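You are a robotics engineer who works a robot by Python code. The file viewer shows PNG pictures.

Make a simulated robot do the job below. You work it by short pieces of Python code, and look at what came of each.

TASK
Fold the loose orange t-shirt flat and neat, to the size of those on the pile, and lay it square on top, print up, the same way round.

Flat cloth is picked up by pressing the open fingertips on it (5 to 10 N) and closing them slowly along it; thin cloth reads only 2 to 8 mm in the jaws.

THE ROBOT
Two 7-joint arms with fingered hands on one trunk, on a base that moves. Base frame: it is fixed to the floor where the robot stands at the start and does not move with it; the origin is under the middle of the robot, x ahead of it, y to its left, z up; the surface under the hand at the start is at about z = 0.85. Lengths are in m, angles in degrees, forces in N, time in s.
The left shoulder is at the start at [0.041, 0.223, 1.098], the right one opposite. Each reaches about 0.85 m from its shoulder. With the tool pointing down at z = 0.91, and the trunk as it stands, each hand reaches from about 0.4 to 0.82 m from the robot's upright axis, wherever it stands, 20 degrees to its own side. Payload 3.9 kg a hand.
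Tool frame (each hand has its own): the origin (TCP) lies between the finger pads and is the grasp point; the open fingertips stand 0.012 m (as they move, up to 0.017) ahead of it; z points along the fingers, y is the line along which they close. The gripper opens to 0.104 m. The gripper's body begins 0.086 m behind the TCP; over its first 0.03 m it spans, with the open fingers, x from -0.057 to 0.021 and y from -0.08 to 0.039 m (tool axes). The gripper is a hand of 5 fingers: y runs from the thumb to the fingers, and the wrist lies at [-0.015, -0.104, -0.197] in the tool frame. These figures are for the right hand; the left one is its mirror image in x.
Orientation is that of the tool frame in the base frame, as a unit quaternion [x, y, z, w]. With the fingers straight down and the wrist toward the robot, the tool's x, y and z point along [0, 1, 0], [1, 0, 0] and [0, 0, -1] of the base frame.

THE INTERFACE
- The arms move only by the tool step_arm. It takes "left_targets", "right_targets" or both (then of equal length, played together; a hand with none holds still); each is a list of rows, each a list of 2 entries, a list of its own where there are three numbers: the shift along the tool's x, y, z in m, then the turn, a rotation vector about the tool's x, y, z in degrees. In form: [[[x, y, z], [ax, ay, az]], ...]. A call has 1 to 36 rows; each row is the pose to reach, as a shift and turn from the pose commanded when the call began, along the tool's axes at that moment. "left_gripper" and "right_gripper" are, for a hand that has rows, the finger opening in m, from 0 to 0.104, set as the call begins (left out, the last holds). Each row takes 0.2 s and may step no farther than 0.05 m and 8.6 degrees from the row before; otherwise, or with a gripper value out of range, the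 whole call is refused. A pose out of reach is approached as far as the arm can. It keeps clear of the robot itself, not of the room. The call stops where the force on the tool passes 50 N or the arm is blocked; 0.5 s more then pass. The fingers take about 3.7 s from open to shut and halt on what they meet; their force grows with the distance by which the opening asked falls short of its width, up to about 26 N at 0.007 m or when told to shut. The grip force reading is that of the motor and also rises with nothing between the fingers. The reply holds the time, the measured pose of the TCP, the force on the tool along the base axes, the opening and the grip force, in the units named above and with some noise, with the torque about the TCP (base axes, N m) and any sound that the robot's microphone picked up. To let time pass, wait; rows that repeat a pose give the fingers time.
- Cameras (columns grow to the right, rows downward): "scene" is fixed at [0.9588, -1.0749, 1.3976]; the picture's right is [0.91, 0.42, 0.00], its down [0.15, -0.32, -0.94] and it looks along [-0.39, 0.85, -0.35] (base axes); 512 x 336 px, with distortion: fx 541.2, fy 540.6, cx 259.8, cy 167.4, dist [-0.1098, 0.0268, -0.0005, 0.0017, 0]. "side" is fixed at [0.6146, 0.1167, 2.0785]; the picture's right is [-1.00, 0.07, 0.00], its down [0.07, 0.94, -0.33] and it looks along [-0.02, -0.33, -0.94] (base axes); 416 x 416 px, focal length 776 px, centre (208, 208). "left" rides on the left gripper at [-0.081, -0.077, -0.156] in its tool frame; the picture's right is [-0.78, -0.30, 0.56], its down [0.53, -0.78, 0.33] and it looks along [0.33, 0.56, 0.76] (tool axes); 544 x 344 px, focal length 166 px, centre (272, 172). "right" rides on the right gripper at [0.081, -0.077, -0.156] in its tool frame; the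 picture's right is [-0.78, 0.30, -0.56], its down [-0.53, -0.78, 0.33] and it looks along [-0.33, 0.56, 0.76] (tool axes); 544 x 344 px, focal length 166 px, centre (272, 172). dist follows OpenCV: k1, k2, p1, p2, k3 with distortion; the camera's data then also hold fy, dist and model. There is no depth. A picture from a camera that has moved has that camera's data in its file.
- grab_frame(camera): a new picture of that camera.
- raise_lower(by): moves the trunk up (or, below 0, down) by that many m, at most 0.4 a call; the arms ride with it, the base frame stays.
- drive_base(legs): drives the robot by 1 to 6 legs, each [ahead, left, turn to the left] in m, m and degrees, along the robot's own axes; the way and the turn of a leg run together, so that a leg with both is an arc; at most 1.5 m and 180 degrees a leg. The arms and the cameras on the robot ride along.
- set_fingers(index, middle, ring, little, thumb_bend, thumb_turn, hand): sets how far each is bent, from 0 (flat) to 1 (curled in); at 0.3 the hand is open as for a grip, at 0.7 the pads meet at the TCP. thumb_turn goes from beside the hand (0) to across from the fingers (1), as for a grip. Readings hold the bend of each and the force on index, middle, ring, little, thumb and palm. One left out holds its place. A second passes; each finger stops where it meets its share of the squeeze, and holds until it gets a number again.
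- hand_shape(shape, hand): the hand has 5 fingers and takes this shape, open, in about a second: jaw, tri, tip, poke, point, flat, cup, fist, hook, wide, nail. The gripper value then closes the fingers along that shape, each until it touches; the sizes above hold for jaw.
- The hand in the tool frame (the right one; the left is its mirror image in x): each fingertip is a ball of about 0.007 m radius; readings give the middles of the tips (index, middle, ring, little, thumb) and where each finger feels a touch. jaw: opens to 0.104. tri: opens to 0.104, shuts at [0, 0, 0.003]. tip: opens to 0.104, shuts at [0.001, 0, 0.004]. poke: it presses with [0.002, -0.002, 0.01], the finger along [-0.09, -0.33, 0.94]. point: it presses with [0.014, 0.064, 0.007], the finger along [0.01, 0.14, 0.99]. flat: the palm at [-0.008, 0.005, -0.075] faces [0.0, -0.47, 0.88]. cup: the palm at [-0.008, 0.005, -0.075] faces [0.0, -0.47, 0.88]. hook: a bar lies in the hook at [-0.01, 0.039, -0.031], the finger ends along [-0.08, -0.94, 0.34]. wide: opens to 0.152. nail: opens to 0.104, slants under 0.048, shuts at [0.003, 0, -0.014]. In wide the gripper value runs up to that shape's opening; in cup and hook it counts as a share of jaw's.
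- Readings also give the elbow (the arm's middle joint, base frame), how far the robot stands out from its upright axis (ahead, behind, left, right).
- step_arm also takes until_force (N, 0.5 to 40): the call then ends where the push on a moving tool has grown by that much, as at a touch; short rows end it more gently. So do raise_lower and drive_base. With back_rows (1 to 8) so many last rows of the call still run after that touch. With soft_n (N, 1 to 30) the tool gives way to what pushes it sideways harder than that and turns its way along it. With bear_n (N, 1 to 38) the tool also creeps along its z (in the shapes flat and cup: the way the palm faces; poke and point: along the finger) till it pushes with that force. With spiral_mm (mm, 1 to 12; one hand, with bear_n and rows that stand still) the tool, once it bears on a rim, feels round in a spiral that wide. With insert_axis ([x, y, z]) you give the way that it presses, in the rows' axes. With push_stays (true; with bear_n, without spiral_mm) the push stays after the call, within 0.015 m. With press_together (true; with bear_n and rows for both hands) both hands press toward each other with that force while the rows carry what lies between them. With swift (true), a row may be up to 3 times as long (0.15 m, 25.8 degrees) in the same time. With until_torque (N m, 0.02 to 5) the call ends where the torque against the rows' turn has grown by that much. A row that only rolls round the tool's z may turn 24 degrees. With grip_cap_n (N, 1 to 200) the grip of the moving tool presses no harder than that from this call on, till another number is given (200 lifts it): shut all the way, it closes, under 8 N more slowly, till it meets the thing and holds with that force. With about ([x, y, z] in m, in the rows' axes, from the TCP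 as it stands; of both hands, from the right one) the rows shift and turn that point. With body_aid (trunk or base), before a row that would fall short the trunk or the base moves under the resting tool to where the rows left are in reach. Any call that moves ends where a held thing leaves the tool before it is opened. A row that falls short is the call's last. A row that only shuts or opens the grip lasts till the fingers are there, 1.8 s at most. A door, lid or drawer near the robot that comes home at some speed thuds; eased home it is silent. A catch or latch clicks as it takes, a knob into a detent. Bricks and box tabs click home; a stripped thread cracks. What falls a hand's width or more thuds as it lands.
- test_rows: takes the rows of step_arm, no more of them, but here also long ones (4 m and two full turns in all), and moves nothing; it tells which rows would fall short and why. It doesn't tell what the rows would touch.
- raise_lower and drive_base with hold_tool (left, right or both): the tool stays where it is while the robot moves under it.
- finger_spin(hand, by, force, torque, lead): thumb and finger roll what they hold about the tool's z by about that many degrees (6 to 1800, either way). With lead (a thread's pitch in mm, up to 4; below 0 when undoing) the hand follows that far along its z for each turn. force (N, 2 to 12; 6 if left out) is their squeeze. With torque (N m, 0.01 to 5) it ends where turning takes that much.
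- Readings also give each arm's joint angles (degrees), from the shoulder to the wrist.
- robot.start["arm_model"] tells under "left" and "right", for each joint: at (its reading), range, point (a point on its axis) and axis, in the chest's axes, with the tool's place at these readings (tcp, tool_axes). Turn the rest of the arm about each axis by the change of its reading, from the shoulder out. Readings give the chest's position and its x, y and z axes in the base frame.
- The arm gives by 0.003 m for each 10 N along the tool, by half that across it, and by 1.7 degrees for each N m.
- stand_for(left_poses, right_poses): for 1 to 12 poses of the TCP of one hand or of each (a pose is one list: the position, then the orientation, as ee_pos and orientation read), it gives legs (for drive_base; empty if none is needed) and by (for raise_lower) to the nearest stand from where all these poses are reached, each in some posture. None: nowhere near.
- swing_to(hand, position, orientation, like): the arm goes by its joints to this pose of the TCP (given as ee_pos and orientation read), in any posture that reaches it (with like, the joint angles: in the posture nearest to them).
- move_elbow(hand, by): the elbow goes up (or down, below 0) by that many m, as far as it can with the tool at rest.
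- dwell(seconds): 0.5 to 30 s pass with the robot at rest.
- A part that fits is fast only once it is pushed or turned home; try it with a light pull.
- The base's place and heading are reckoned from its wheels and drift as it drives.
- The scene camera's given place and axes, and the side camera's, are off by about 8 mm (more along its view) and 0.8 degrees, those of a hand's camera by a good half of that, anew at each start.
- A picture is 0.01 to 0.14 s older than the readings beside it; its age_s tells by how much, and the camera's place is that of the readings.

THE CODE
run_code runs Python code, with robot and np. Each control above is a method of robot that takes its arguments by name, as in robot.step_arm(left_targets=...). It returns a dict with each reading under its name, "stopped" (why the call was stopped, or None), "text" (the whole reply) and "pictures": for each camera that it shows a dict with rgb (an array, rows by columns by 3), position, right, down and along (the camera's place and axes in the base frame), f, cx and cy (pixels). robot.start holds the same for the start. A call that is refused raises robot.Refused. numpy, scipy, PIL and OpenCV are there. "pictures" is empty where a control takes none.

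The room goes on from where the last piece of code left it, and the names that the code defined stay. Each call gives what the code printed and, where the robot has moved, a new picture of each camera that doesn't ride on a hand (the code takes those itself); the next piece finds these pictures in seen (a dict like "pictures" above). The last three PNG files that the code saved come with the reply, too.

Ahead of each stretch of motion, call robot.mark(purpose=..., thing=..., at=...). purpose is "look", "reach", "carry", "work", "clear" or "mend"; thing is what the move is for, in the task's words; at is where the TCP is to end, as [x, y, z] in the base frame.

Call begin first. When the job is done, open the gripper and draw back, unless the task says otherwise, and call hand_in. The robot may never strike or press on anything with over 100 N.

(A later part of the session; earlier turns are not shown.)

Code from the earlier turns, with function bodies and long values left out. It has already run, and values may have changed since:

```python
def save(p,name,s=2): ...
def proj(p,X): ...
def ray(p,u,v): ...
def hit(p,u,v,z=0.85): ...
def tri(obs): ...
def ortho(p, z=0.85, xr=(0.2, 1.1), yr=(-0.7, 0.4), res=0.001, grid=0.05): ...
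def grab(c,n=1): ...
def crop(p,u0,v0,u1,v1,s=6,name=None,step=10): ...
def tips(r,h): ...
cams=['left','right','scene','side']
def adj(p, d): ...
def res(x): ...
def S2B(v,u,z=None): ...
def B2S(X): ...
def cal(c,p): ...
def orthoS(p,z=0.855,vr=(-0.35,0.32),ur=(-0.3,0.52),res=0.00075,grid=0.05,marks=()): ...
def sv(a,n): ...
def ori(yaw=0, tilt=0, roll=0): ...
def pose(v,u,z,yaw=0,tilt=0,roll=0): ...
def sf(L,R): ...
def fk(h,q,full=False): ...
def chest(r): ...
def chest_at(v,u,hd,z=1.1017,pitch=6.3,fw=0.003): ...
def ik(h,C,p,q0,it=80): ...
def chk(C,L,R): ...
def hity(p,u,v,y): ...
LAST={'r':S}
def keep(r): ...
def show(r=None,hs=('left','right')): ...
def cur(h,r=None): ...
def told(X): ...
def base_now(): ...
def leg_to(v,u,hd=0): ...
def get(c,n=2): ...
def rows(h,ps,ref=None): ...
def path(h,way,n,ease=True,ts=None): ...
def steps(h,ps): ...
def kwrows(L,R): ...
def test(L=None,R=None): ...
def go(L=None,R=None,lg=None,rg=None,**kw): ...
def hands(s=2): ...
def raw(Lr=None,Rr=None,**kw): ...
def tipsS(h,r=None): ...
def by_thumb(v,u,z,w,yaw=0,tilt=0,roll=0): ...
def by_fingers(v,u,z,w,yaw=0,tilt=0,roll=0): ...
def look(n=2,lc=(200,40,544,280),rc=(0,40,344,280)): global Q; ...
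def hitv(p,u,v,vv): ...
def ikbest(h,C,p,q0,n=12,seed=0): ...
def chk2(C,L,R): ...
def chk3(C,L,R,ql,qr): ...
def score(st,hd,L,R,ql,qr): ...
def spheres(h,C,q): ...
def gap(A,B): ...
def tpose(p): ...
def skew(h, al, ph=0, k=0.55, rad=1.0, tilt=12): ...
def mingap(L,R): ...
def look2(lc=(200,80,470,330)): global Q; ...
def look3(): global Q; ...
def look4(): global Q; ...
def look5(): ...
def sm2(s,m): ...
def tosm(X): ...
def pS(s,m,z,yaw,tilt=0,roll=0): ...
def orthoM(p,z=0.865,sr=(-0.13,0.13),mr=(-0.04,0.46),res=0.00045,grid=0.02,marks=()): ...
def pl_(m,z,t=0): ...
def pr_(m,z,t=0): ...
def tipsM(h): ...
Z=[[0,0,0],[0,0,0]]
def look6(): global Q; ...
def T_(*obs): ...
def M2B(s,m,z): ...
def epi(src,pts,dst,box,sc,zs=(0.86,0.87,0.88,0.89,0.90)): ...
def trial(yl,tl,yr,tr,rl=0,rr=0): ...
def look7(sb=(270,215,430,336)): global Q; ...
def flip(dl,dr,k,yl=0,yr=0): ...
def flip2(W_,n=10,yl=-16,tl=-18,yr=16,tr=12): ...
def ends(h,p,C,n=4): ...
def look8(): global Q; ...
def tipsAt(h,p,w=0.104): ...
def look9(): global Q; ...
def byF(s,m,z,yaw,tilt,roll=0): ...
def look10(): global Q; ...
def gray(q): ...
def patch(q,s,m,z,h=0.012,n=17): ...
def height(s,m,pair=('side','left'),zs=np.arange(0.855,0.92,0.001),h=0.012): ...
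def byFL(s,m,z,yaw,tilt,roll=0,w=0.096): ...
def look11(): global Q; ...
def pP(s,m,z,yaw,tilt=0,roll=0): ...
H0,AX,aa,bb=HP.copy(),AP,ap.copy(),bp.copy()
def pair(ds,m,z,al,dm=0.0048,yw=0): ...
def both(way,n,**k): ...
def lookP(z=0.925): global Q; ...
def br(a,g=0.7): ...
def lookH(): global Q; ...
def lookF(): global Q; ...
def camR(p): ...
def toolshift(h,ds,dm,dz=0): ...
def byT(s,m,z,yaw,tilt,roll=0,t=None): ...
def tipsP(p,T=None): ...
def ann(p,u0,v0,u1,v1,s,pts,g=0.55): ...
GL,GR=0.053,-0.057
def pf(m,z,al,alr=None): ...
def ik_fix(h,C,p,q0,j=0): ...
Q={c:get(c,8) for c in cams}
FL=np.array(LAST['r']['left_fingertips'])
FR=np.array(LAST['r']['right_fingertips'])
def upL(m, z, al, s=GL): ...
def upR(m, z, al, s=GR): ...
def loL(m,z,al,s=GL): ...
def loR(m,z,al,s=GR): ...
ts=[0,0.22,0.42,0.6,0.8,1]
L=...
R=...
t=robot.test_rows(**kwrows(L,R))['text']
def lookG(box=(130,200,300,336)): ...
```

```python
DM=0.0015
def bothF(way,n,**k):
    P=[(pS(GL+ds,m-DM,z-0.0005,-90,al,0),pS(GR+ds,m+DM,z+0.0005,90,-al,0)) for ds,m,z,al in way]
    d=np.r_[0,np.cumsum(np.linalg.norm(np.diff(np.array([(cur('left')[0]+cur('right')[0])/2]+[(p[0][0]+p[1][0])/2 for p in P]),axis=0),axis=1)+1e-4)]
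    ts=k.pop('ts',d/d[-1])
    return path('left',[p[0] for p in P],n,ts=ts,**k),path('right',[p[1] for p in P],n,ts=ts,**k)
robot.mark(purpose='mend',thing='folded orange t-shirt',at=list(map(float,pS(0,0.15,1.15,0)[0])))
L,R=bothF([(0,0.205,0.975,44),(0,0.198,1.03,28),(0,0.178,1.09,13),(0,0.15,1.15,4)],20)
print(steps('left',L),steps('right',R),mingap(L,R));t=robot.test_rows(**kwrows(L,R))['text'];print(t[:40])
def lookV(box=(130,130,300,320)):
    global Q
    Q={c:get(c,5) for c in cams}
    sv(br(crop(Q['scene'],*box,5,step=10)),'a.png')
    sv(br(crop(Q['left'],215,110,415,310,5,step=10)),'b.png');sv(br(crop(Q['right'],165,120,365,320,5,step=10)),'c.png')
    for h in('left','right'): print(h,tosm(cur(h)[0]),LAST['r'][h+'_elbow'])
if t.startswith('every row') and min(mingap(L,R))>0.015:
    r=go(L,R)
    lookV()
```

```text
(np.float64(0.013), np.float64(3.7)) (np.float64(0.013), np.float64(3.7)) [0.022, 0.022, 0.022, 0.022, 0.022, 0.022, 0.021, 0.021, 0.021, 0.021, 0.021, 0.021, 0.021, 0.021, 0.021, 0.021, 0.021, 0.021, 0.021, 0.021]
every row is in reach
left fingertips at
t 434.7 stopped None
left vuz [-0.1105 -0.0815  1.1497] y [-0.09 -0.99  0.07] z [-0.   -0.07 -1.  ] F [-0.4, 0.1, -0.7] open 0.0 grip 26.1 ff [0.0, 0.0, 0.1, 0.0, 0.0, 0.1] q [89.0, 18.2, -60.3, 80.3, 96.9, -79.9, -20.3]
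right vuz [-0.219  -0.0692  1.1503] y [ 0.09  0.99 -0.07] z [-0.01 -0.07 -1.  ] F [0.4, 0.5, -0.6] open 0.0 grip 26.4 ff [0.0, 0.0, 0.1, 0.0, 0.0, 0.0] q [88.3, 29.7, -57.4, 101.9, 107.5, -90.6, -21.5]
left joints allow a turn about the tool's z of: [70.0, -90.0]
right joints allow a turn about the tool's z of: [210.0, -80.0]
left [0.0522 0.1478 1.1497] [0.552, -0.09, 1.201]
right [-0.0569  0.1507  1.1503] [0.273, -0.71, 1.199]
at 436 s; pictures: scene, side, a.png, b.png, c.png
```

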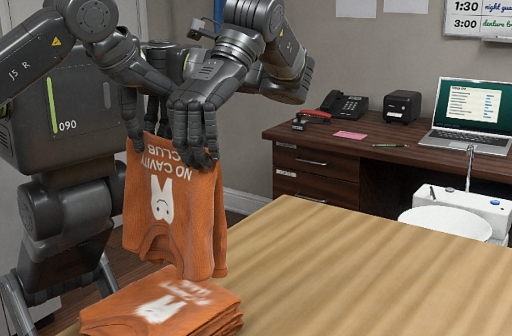

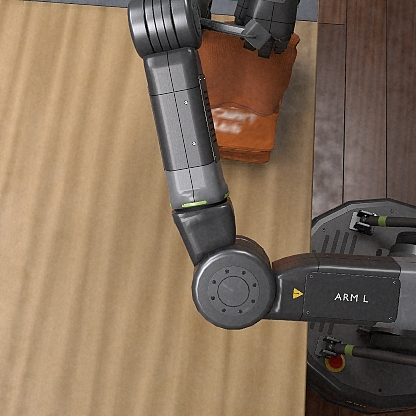

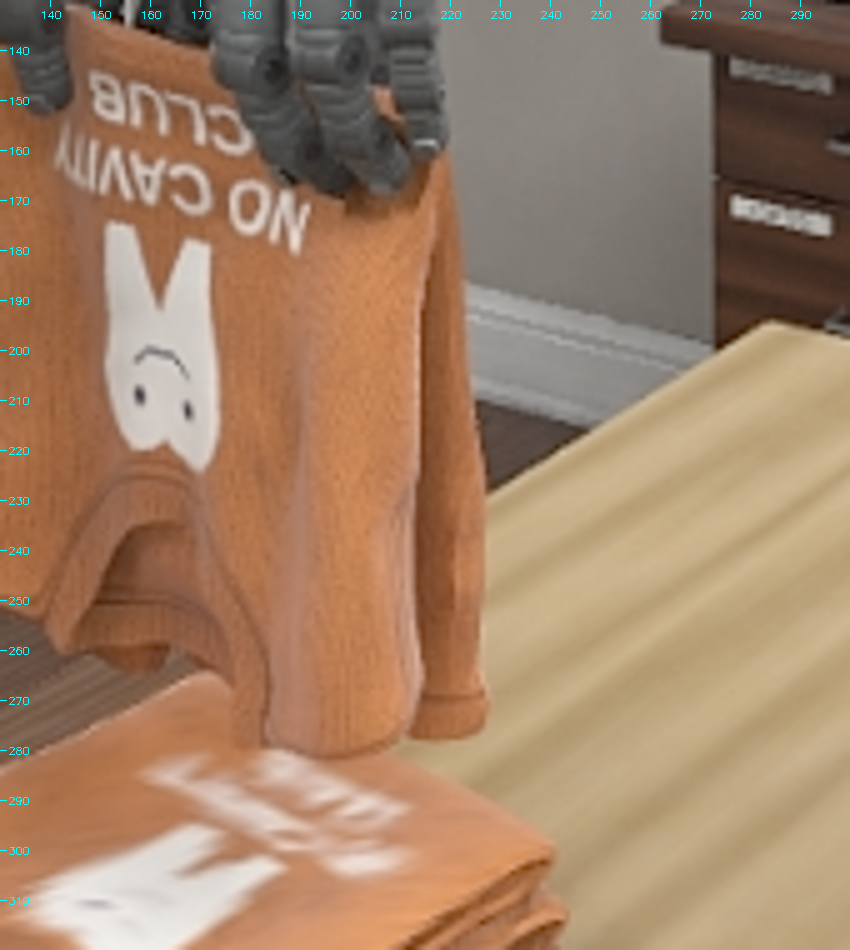

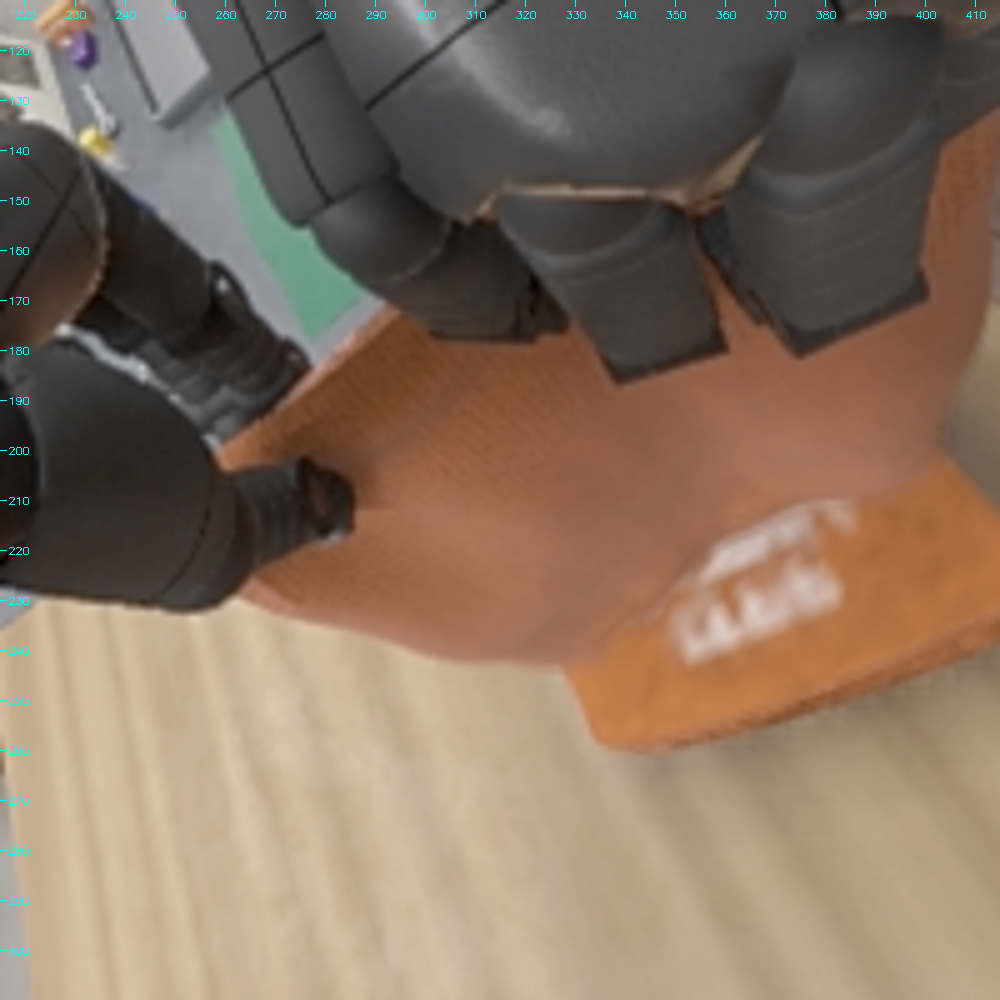

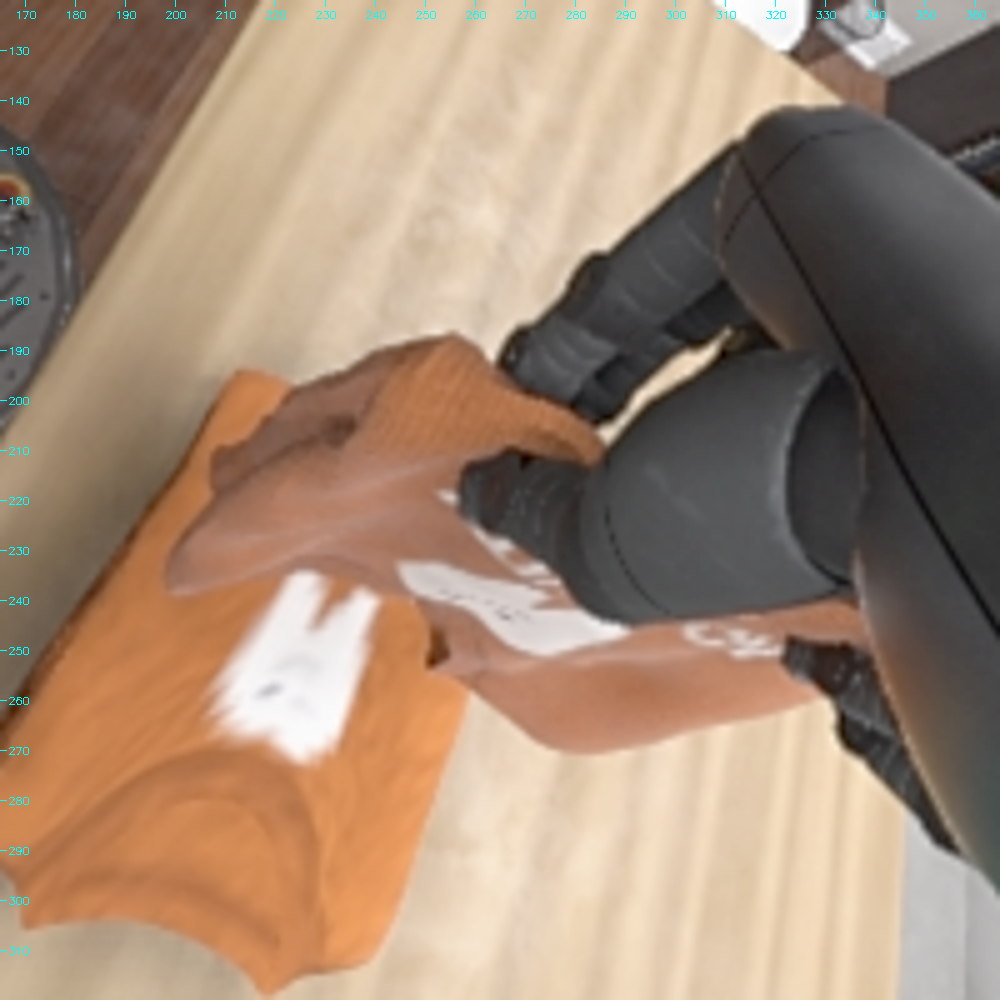

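```python
sv(br(crop(Q['scene'],110,120,240,295,6,step=10)),'a.png')
for nm,obs in [('near shoulder',[('scene',123,246),('right',198,237)]),('far collar pt',[('scene',178,279),('right',251,253)]),('near hem',[('scene',151,261),('right',207,215)]),('near hem b',[('scene',156,264),('right',207,215)]),('eye',[('scene',158,209),('right',259,240)])]:
    print(nm,end=' ');T_(*obs)
for uv in[(227,275),(220,277.5),(203,281),(156,264)]:
    p=Q['scene'];o=[]
    for z in(0.945,0.955,0.965,0.975): o.append(np.round(tosm(hit(p,*uv,z)),3).tolist())
    print(uv,o)
sv(np.hstack([orthoM(Q['right'],z=0.907,mr=(-0.06,0.26),sr=(-0.14,0.14),res=0.0005),orthoM(Q['scene'],z=0.907,mr=(-0.06,0.26),sr=(-0.14,0.14),res=0.0005)]),'b.png')
```

```text
near shoulder [-0.0808  0.1024  0.988 ] [[-0.3, 0.1], [0.3, -0.2]]
far collar pt [0.0327 0.1148 0.9648] [[-0.1, 0.0], [0.1, -0.0]]
near hem [-0.0773  0.1489  0.9403] [[-1.6, 0.6], [1.3, -0.8]]
near hem b [-0.0745  0.1527  0.9325] [[-3.3, 1.2], [2.7, -1.6]]
eye [-0.012   0.127   1.0636] [[0.7, -0.4], [-0.6, 0.5]]
(227, 275) [[0.06, 0.192, 0.945], [0.072, 0.18, 0.955], [0.083, 0.168, 0.965], [0.094, 0.157, 0.975]]
(220, 277.5) [[0.056, 0.18, 0.945], [0.068, 0.168, 0.955], [0.08, 0.157, 0.965], [0.091, 0.145, 0.975]]
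(203, 281) [[0.043, 0.156, 0.945], [0.054, 0.145, 0.955], [0.066, 0.134, 0.965], [0.078, 0.123, 0.975]]
(156, 264) [[-0.056, 0.145, 0.945], [-0.042, 0.134, 0.955], [-0.028, 0.124, 0.965], [-0.013, 0.113, 0.975]]
at 436 s; pictures: a.png, b.png
```

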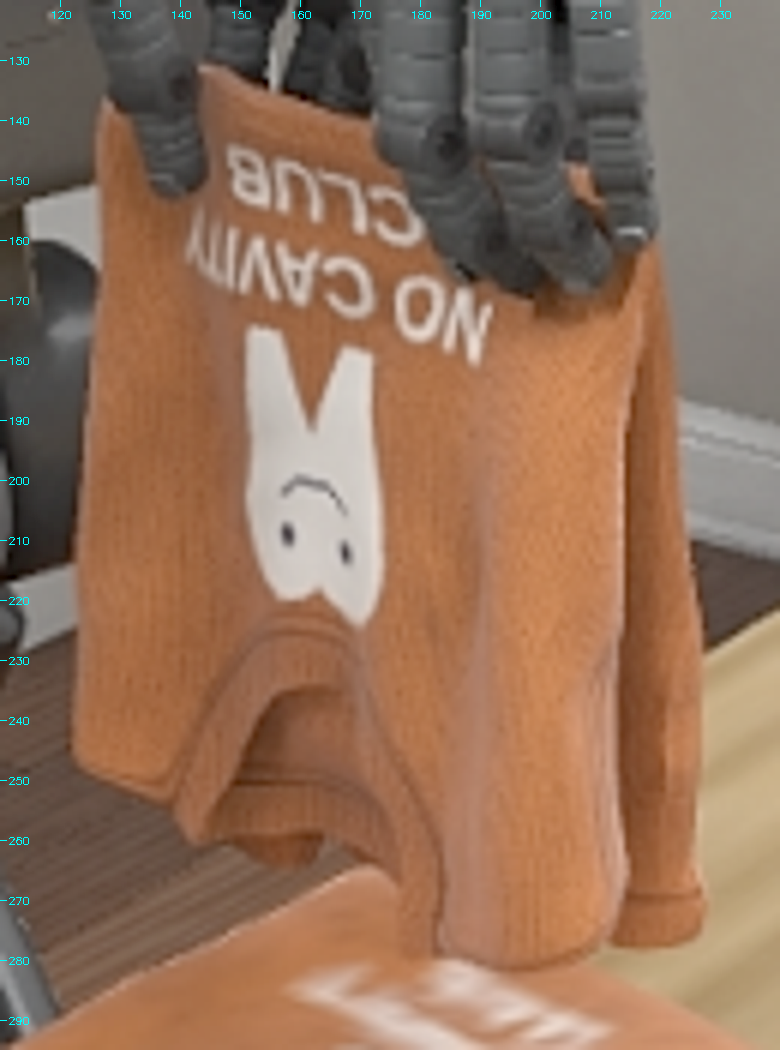

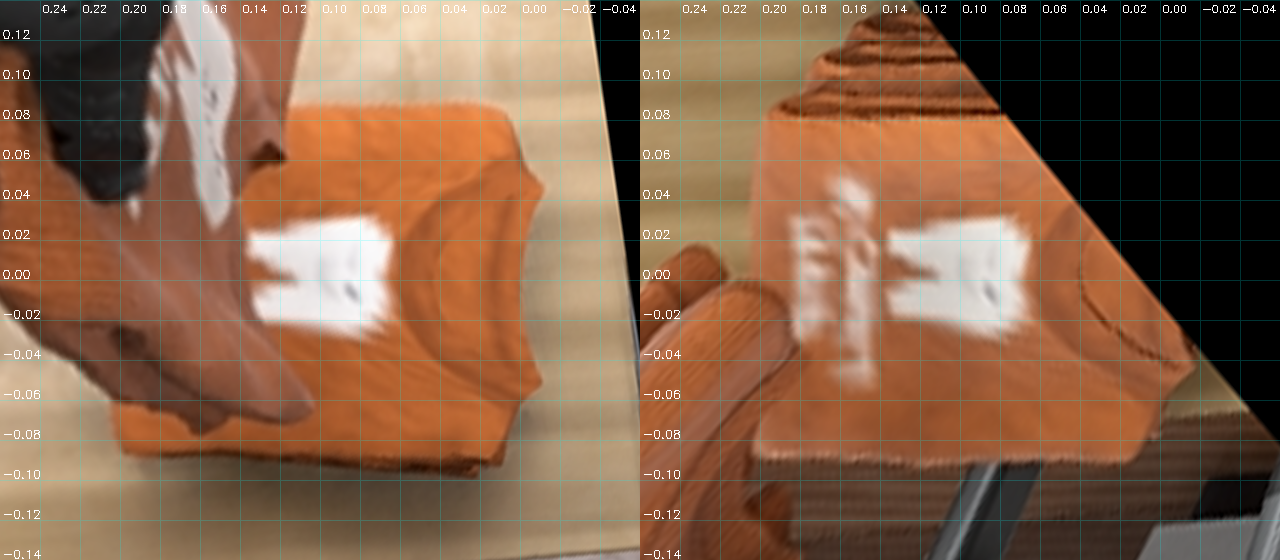

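```python
H0=H0+0.0045*aa-0.001*bb   # pile frame follows the pile
DM=-0.002
robot.mark(purpose='carry',thing='folded orange t-shirt',at=list(map(float,pS(0,0.164,0.948,0)[0])))
L,R=bothF([(0.001,0.06,1.15,4),(0.001,-0.015,1.14,5),(0.001,-0.034,1.125,6)],16)
print(steps('left',L),steps('right',R),mingap(L,R));t=robot.test_rows(**kwrows(L,R))['text'];print(t[:300])
if t.startswith('every row') and min(mingap(L,R))>0.015:
    r=go(L,R)
    lookV((40,140,220,336))
```

```text
(np.float64(0.015), np.float64(0.4)) (np.float64(0.015), np.float64(0.4)) [0.021, 0.021, 0.021, 0.022, 0.022, 0.022, 0.022, 0.023, 0.023, 0.023, 0.023, 0.023, 0.023, 0.023, 0.023, 0.023]
every row is in reach
left fingertips at the last pose, as now bent (base frame): [[0.52, -0.639, 1.12], [0.535, -0.641, 1.12], [0.553, -0.643, 1.124], [0.568, -0.645, 1.137], [0.529, -0.623, 1.119]]
right fingertips at the last pose, as now bent (base frame): [[0.413, -0.603, 1.119], [0.429, -0.609
t 440.6 stopped None
left vuz [-0.1241 -0.2558  1.1246] y [-0.09 -0.99  0.1 ] z [-0.01 -0.1  -1.  ] F [-1.3, -0.1, -0.6] open 0.0 grip 25.6 ff [0.0, 0.0, 0.1, 0.0, 0.0, 0.0] q [97.8, -7.3, -77.4, 50.1, 105.4, -64.1, -26.4]
right vuz [-0.2359 -0.2508  1.1242] y [ 0.09  0.99 -0.1 ] z [-0.01 -0.1  -0.99] F [1.4, 0.8, -0.6] open 0.0 grip 25.8 ff [0.0, 0.0, 0.0, 0.1, 0.0, 0.0] q [81.5, 51.7, -52.0, 98.9, 113.1, -100.2, -44.0]
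left joints allow a turn about the tool's z of: [20.0, -90.0]
right joints allow a turn about the tool's z of: [210.0, -90.0]
left [ 0.0549 -0.0314  1.1246] [0.499, -0.227, 1.244]
right [-0.0569 -0.0363  1.1242] [0.163, -0.773, 1.178]
at 442 s; pictures: scene, side, a.png, b.png, c.png
```

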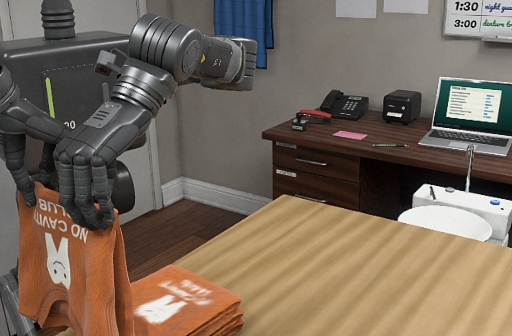

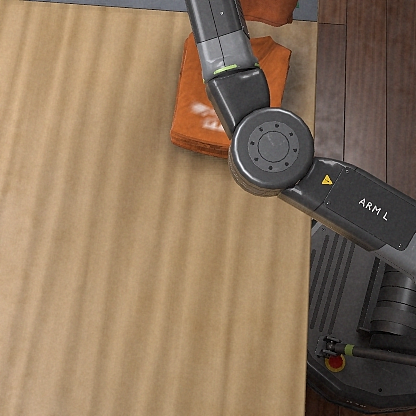

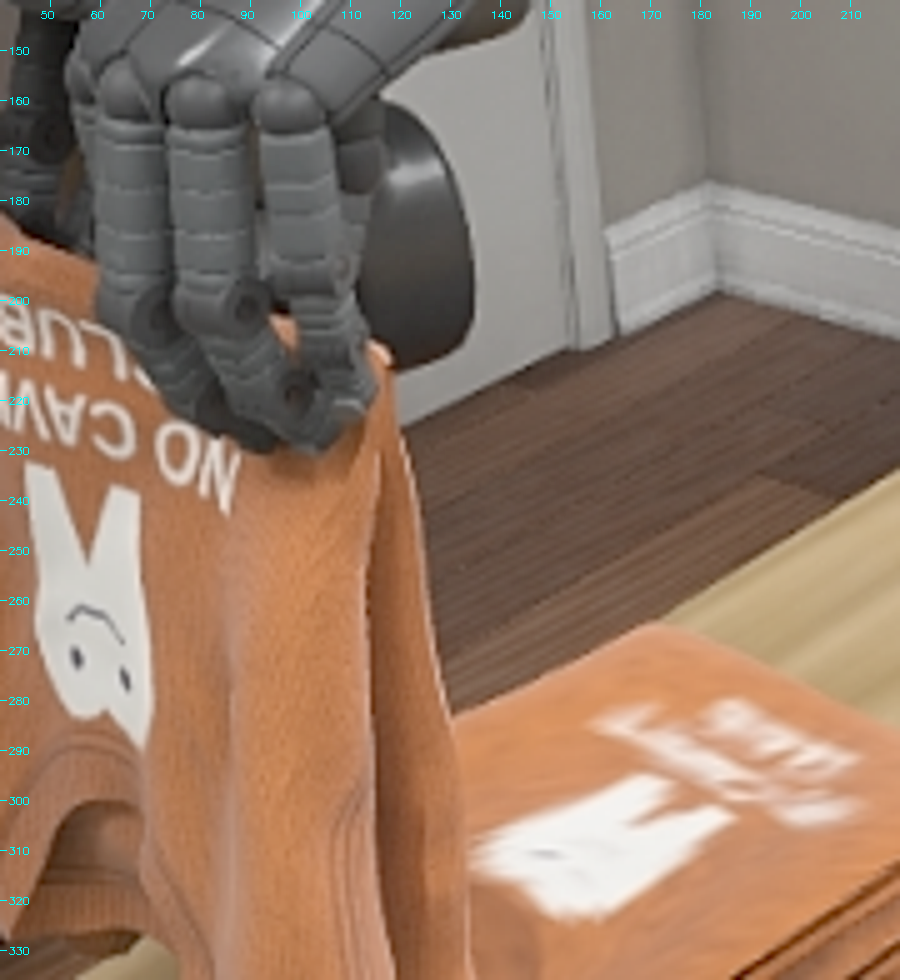

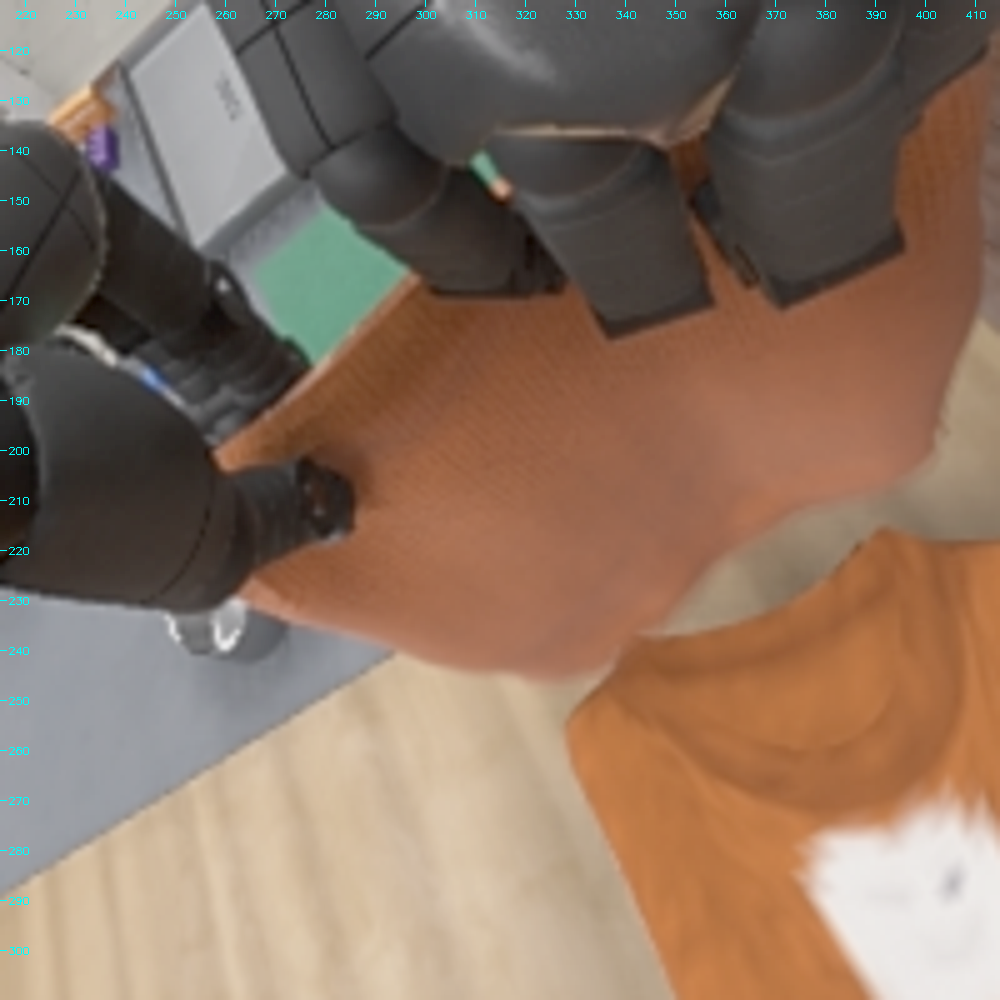

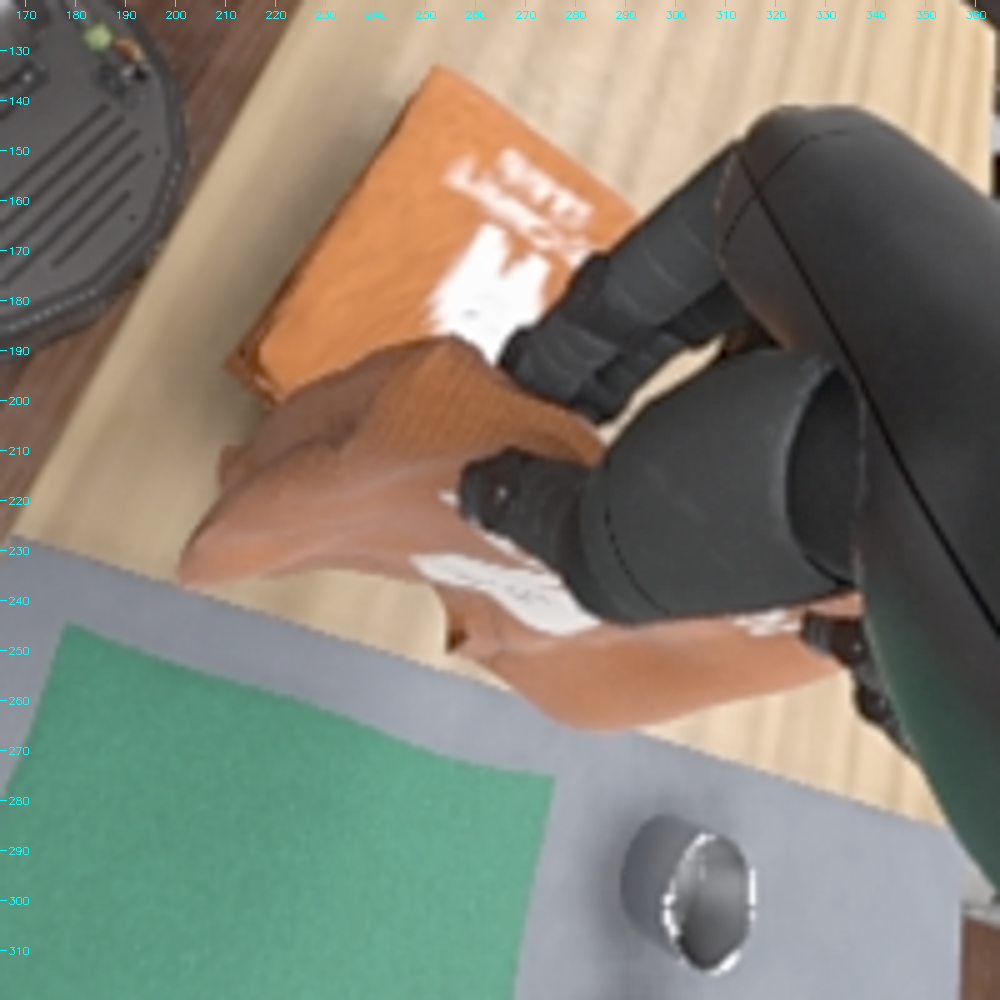

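```python
L,R=bothF([(0.001,-0.031,1.098,8),(0.001,-0.005,1.08,13),(0.001,0.04,1.052,22),(0.001,0.09,1.016,33),(0.001,0.132,0.98,44),(0.001,0.155,0.956,50)],28)
print(steps('left',L),steps('right',R),mingap(L,R));t=robot.test_rows(**kwrows(L,R))['text'];print(t[:40])
if t.startswith('every row') and min(mingap(L,R))>0.015:
    r=go(L,R)
    lookF()
    sv(br(crop(Q['scene'],60,215,260,336,6,step=10)),'a.png')
    sv(np.hstack([br(crop(Q['left'],215,110,445,344,3,step=0)),br(crop(Q['right'],120,110,350,344,3,step=0))]),'b.png')
```

```text
(np.float64(0.012), np.float64(2.2)) (np.float64(0.012), np.float64(2.2)) [0.024, 0.023, 0.023, 0.023, 0.022, 0.022, 0.023, 0.023, 0.023, 0.023, 0.023, 0.023, 0.023, 0.023, 0.023, 0.023, 0.023, 0.023, 0.023, 0.023, 0.023, 0.023, 0.023, 0.023, 0.023, 0.022, 0.022, 0.022]
every row is in reach
left fingertips at
t 448.6 stopped None
left vuz [-0.1091 -0.0694  0.954 ] y [-0.05 -0.64  0.77] z [-0.07 -0.77 -0.64] F [-0.2, -0.2, -0.5] open 0.0 grip 26.0 ff [0.0, 0.0, 0.0, 0.1, 0.0, 0.0] q [42.7, 29.2, -49.4, 83.2, 129.8, -45.4, -81.3]
right vuz [-0.2172 -0.0619  0.9576] y [ 0.06  0.64 -0.76] z [-0.07 -0.76 -0.65] F [0.4, 2.1, 0.3] open 0.0 grip 26.0 ff [0.1, 0.0, 0.0, 0.0, 0.1, 0.0] q [86.8, 8.6, -91.6, 94.6, 82.7, -100.6, -11.8]
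left joints allow a turn about the tool's z of: [120.0, -70.0]
right joints allow a turn about the tool's z of: [120.0, -80.0]
left [0.0536 0.1555 0.954 ] [[0.048, 0.147, 0.955], [0.061, 0.148, 0.955], [0.082, 0.154, 0.956], [0.096, 0.164, 0.963], [0.053, 0.16, 0.943]] [0.471, 0.009, 0.992]
right [-0.0548  0.1536  0.9576] [[-0.061, 0.153, 0.951], [-0.044, 0.152, 0.951], [-0.026, 0.154, 0.958], [-0.012, 0.164, 0.964], [-0.055, 0.142, 0.965]] [0.348, -0.613, 1.178]
at 454 s; pictures: scene, side, c.png, a.png, b.png
```

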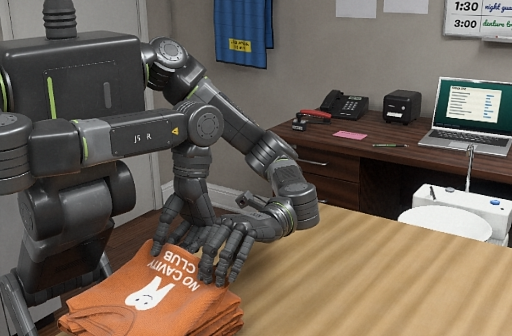

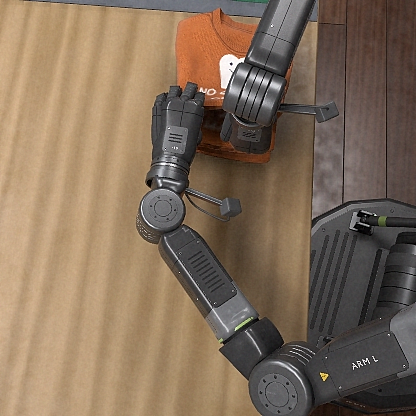

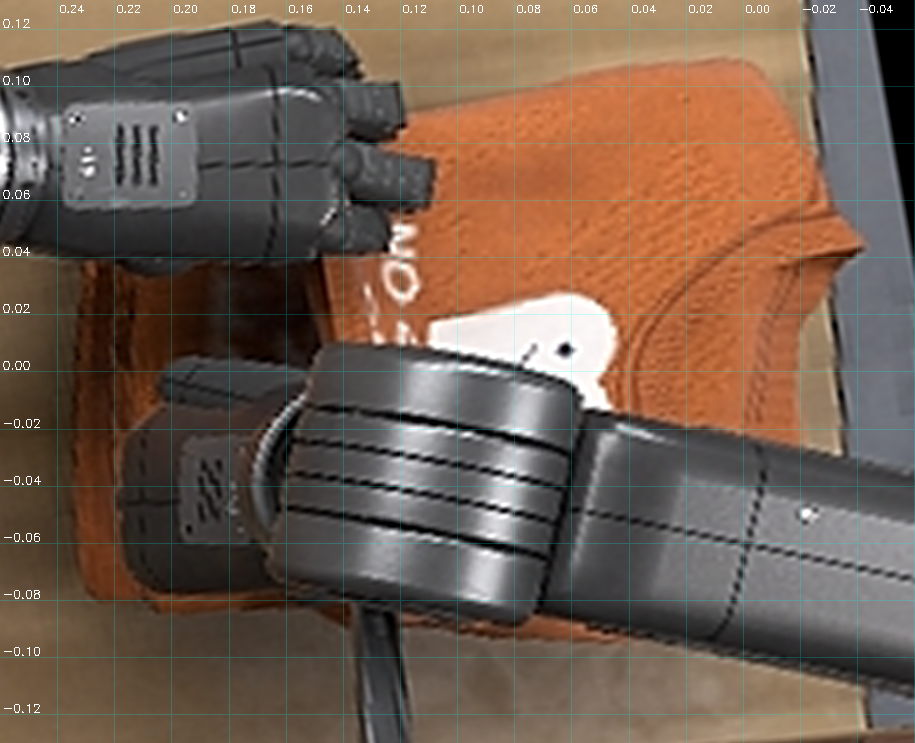

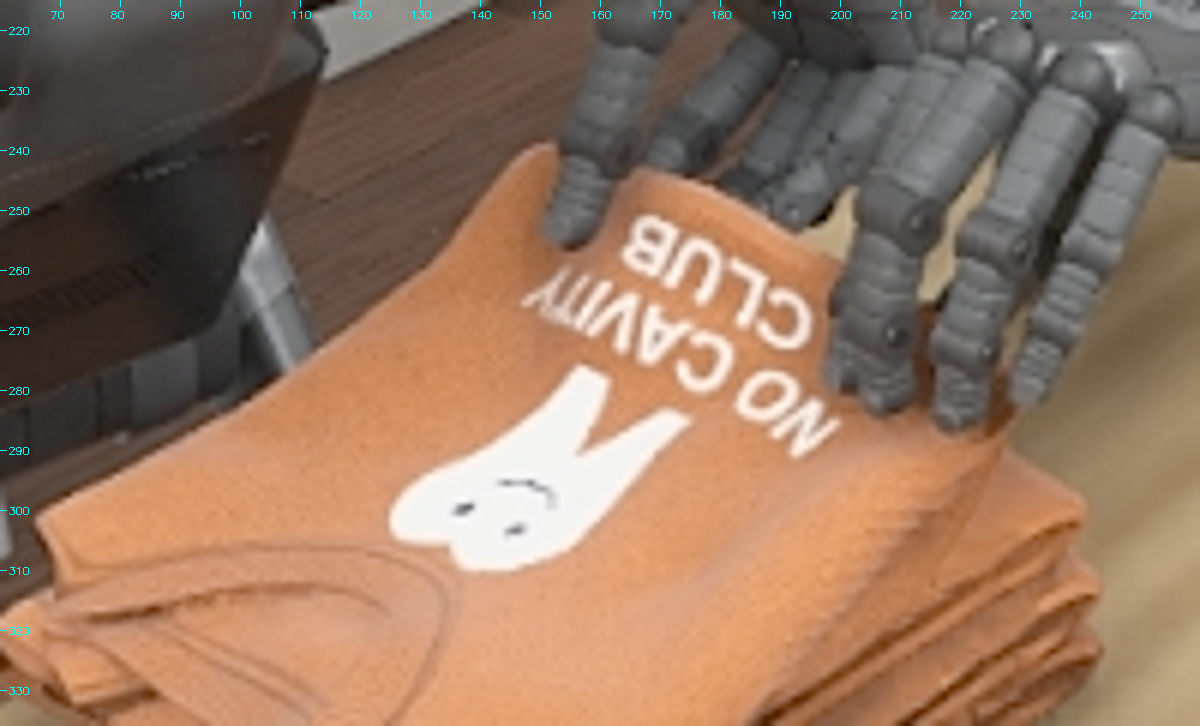

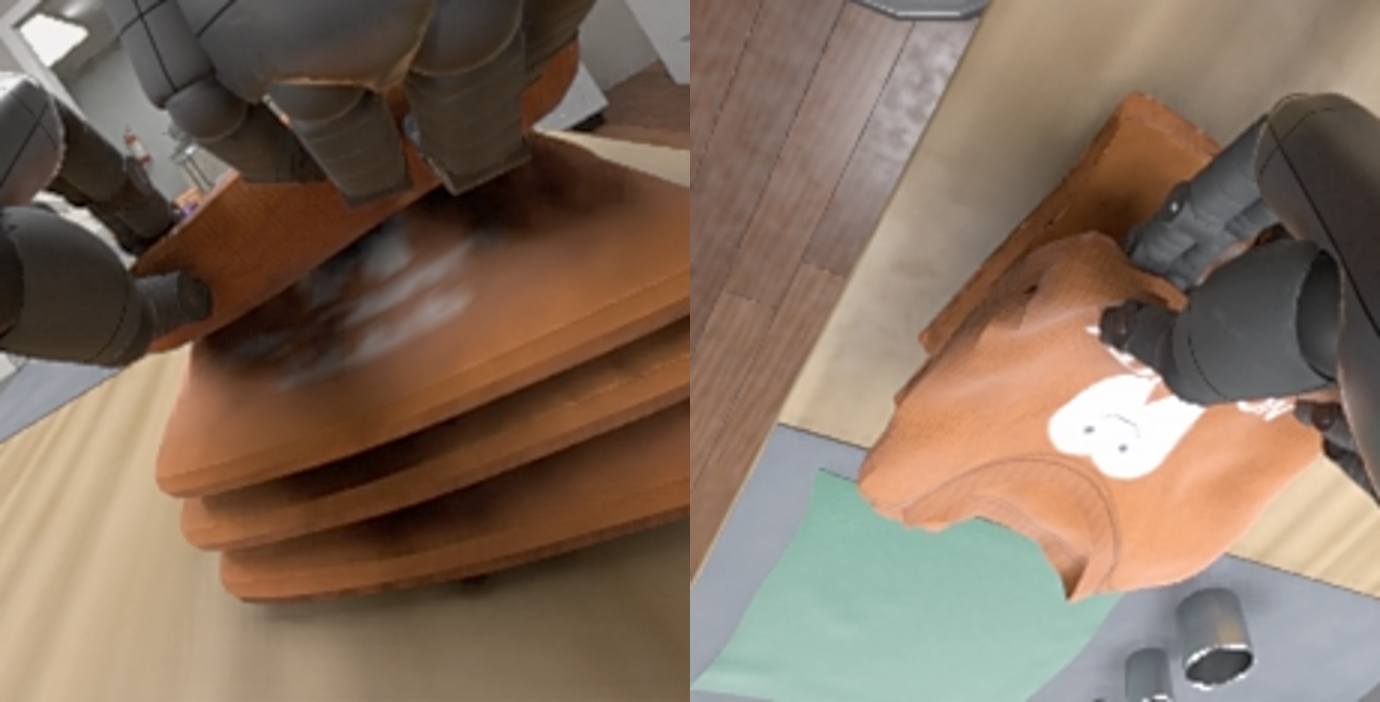

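```python
Q={c:get(c,8) for c in cams}
sv(br(crop(Q['right'],165,200,345,325,6,step=10)),'a.png')
sv(br(crop(Q['scene'],45,270,165,336,9,step=10)),'b.png')
sv(crop(Q['side'],165,0,305,110,7,step=10),'c.png')
for nm,obs in [('far collar pt',[('side',218.5,7.5),('right',247,310)]),('near shoulder',[('scene',66,301),('right',177,272)]),('near collar pt',[('scene',58,319),('right',195,286)]),('eye near',[('scene',137,299.5),('right',253,253.5)]),('eye far',[('scene',146,303),('right',264.5,259.5),('side',232.5,65)])]:
    print(nm,end=' ');T_(*obs)
```

```text
far collar pt [ 0.0456 -0.0344  0.9376] [[-0.1, 0.1], [-0.2, 0.1]]
near shoulder [-0.0873 -0.0092  0.9359] [[0.8, 0.4], [-1.1, 0.6]]
near collar pt [-0.0538 -0.0379  0.9313] [[4.9, 2.1], [-5.3, 3.4]]
eye near [-0.0141  0.0663  0.9315] [[-0.2, -0.0], [0.2, -0.1]]
eye far [0.0054 0.0677 0.9332] [[-0.3, -0.3], [0.3, -0.8], [-0.2, -0.5]]
at 459 s; pictures: a.png, b.png, c.png
```

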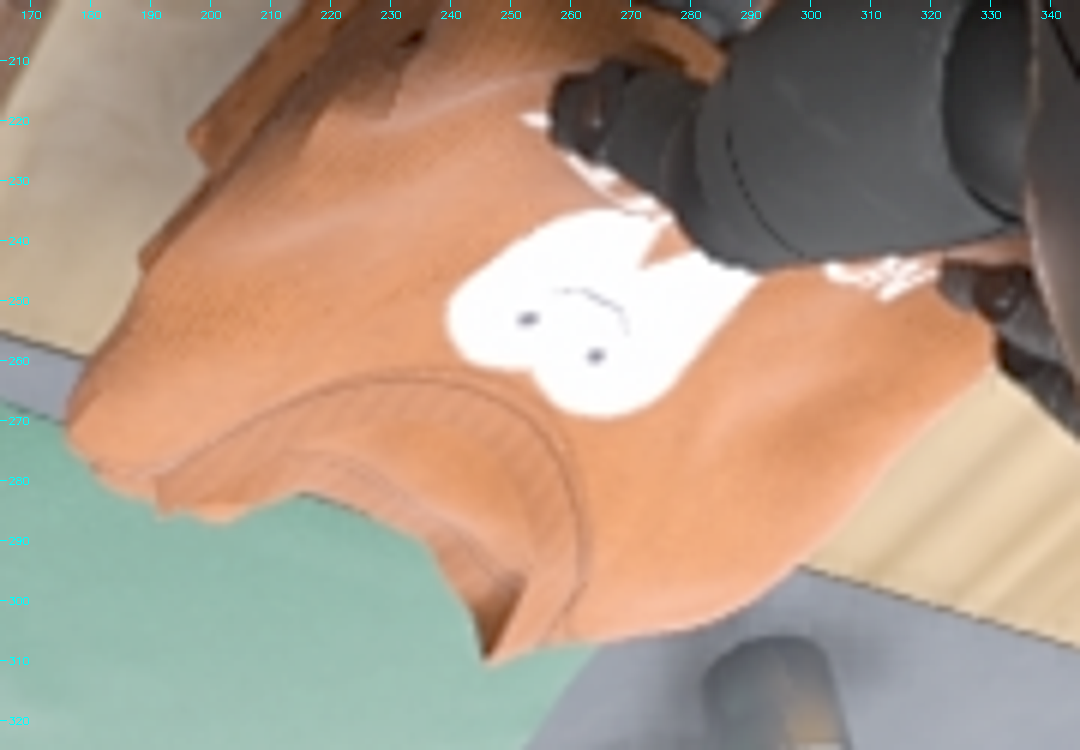

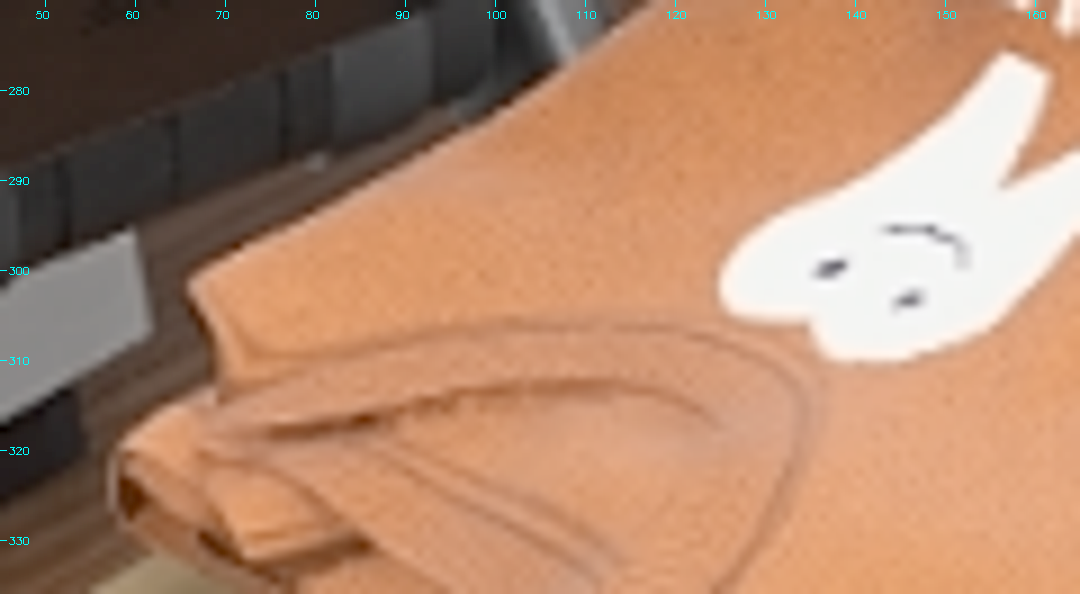

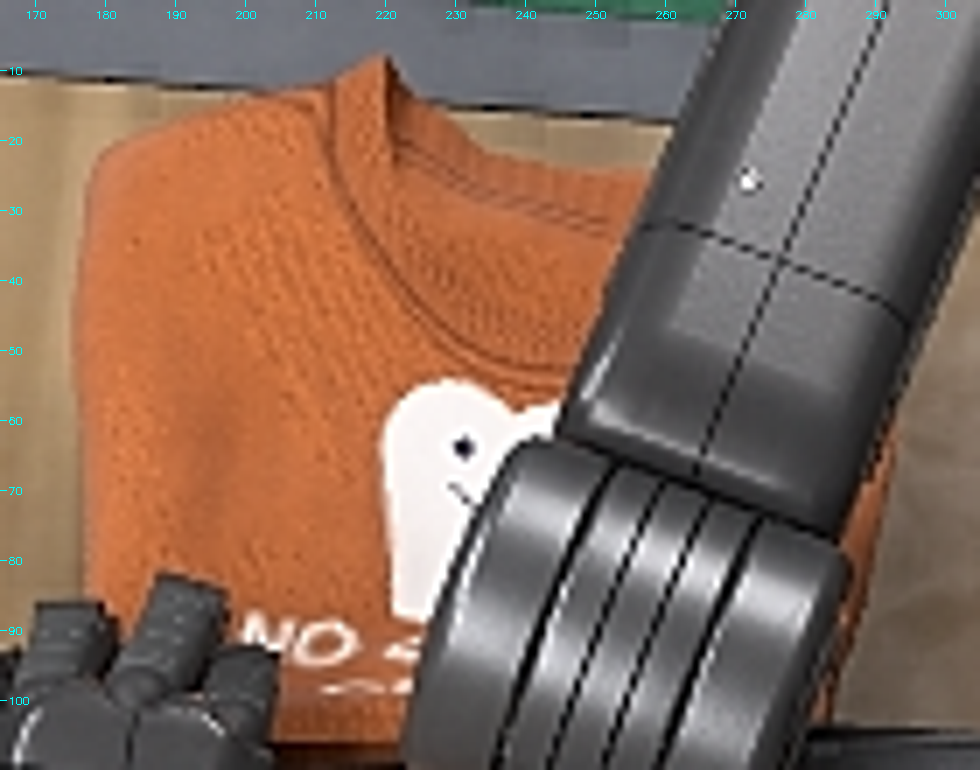

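```python
L,R=bothF([(0.0,0.165,0.953,51),(-0.001,0.171,0.950,52)],6)
print(steps('left',L),steps('right',R),mingap(L,R));t=robot.test_rows(**kwrows(L,R))['text'];print(t[:40])
if t.startswith('every row') and min(mingap(L,R))>0.015:
    r=go(L,R)
    Q={c:get(c,5) for c in cams}
    sv(orthoM(Q['side'],z=0.932,mr=(-0.06,0.26),sr=(-0.13,0.13),res=0.00035),'c.png')
    sv(br(crop(Q['scene'],50,215,260,336,5,step=10)),'a.png')
    print([np.round(tosm(hit(Q['scene'],58,322,z)),3) for z in(0.912,0.92)])
```

```text
(np.float64(0.004), np.float64(0.5)) (np.float64(0.004), np.float64(0.5)) [0.022, 0.022, 0.022, 0.023, 0.023, 0.022]
every row is in reach
left fingertips at
t 460.9 stopped None
left vuz [-0.1091 -0.0515  0.9494] y [-0.05 -0.61  0.79] z [-0.07 -0.78 -0.62] F [-0.6, -0.4, -0.6] open 0.0 grip 26.4 ff [0.0, 0.0, 0.0, 0.1, 0.1, 0.0] q [39.9, 30.3, -46.6, 83.1, 131.8, -47.9, -84.1]
right vuz [-0.219  -0.0458  0.9504] y [ 0.05  0.61 -0.79] z [-0.07 -0.78 -0.62] F [0.8, 2.2, 0.4] open 0.0 grip 26.3 ff [0.0, 0.0, 0.0, 0.0, 0.1, 0.0] q [86.2, 4.7, -92.8, 91.8, 82.2, -101.5, -10.7]
left joints allow a turn about the tool's z of: [120.0, -80.0]
right joints allow a turn about the tool's z of: [110.0, -80.0]
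[array([-0.084, -0.031,  0.912]), array([-0.073, -0.036,  0.92 ])]
at 461 s; pictures: scene, side, c.png, a.png
```

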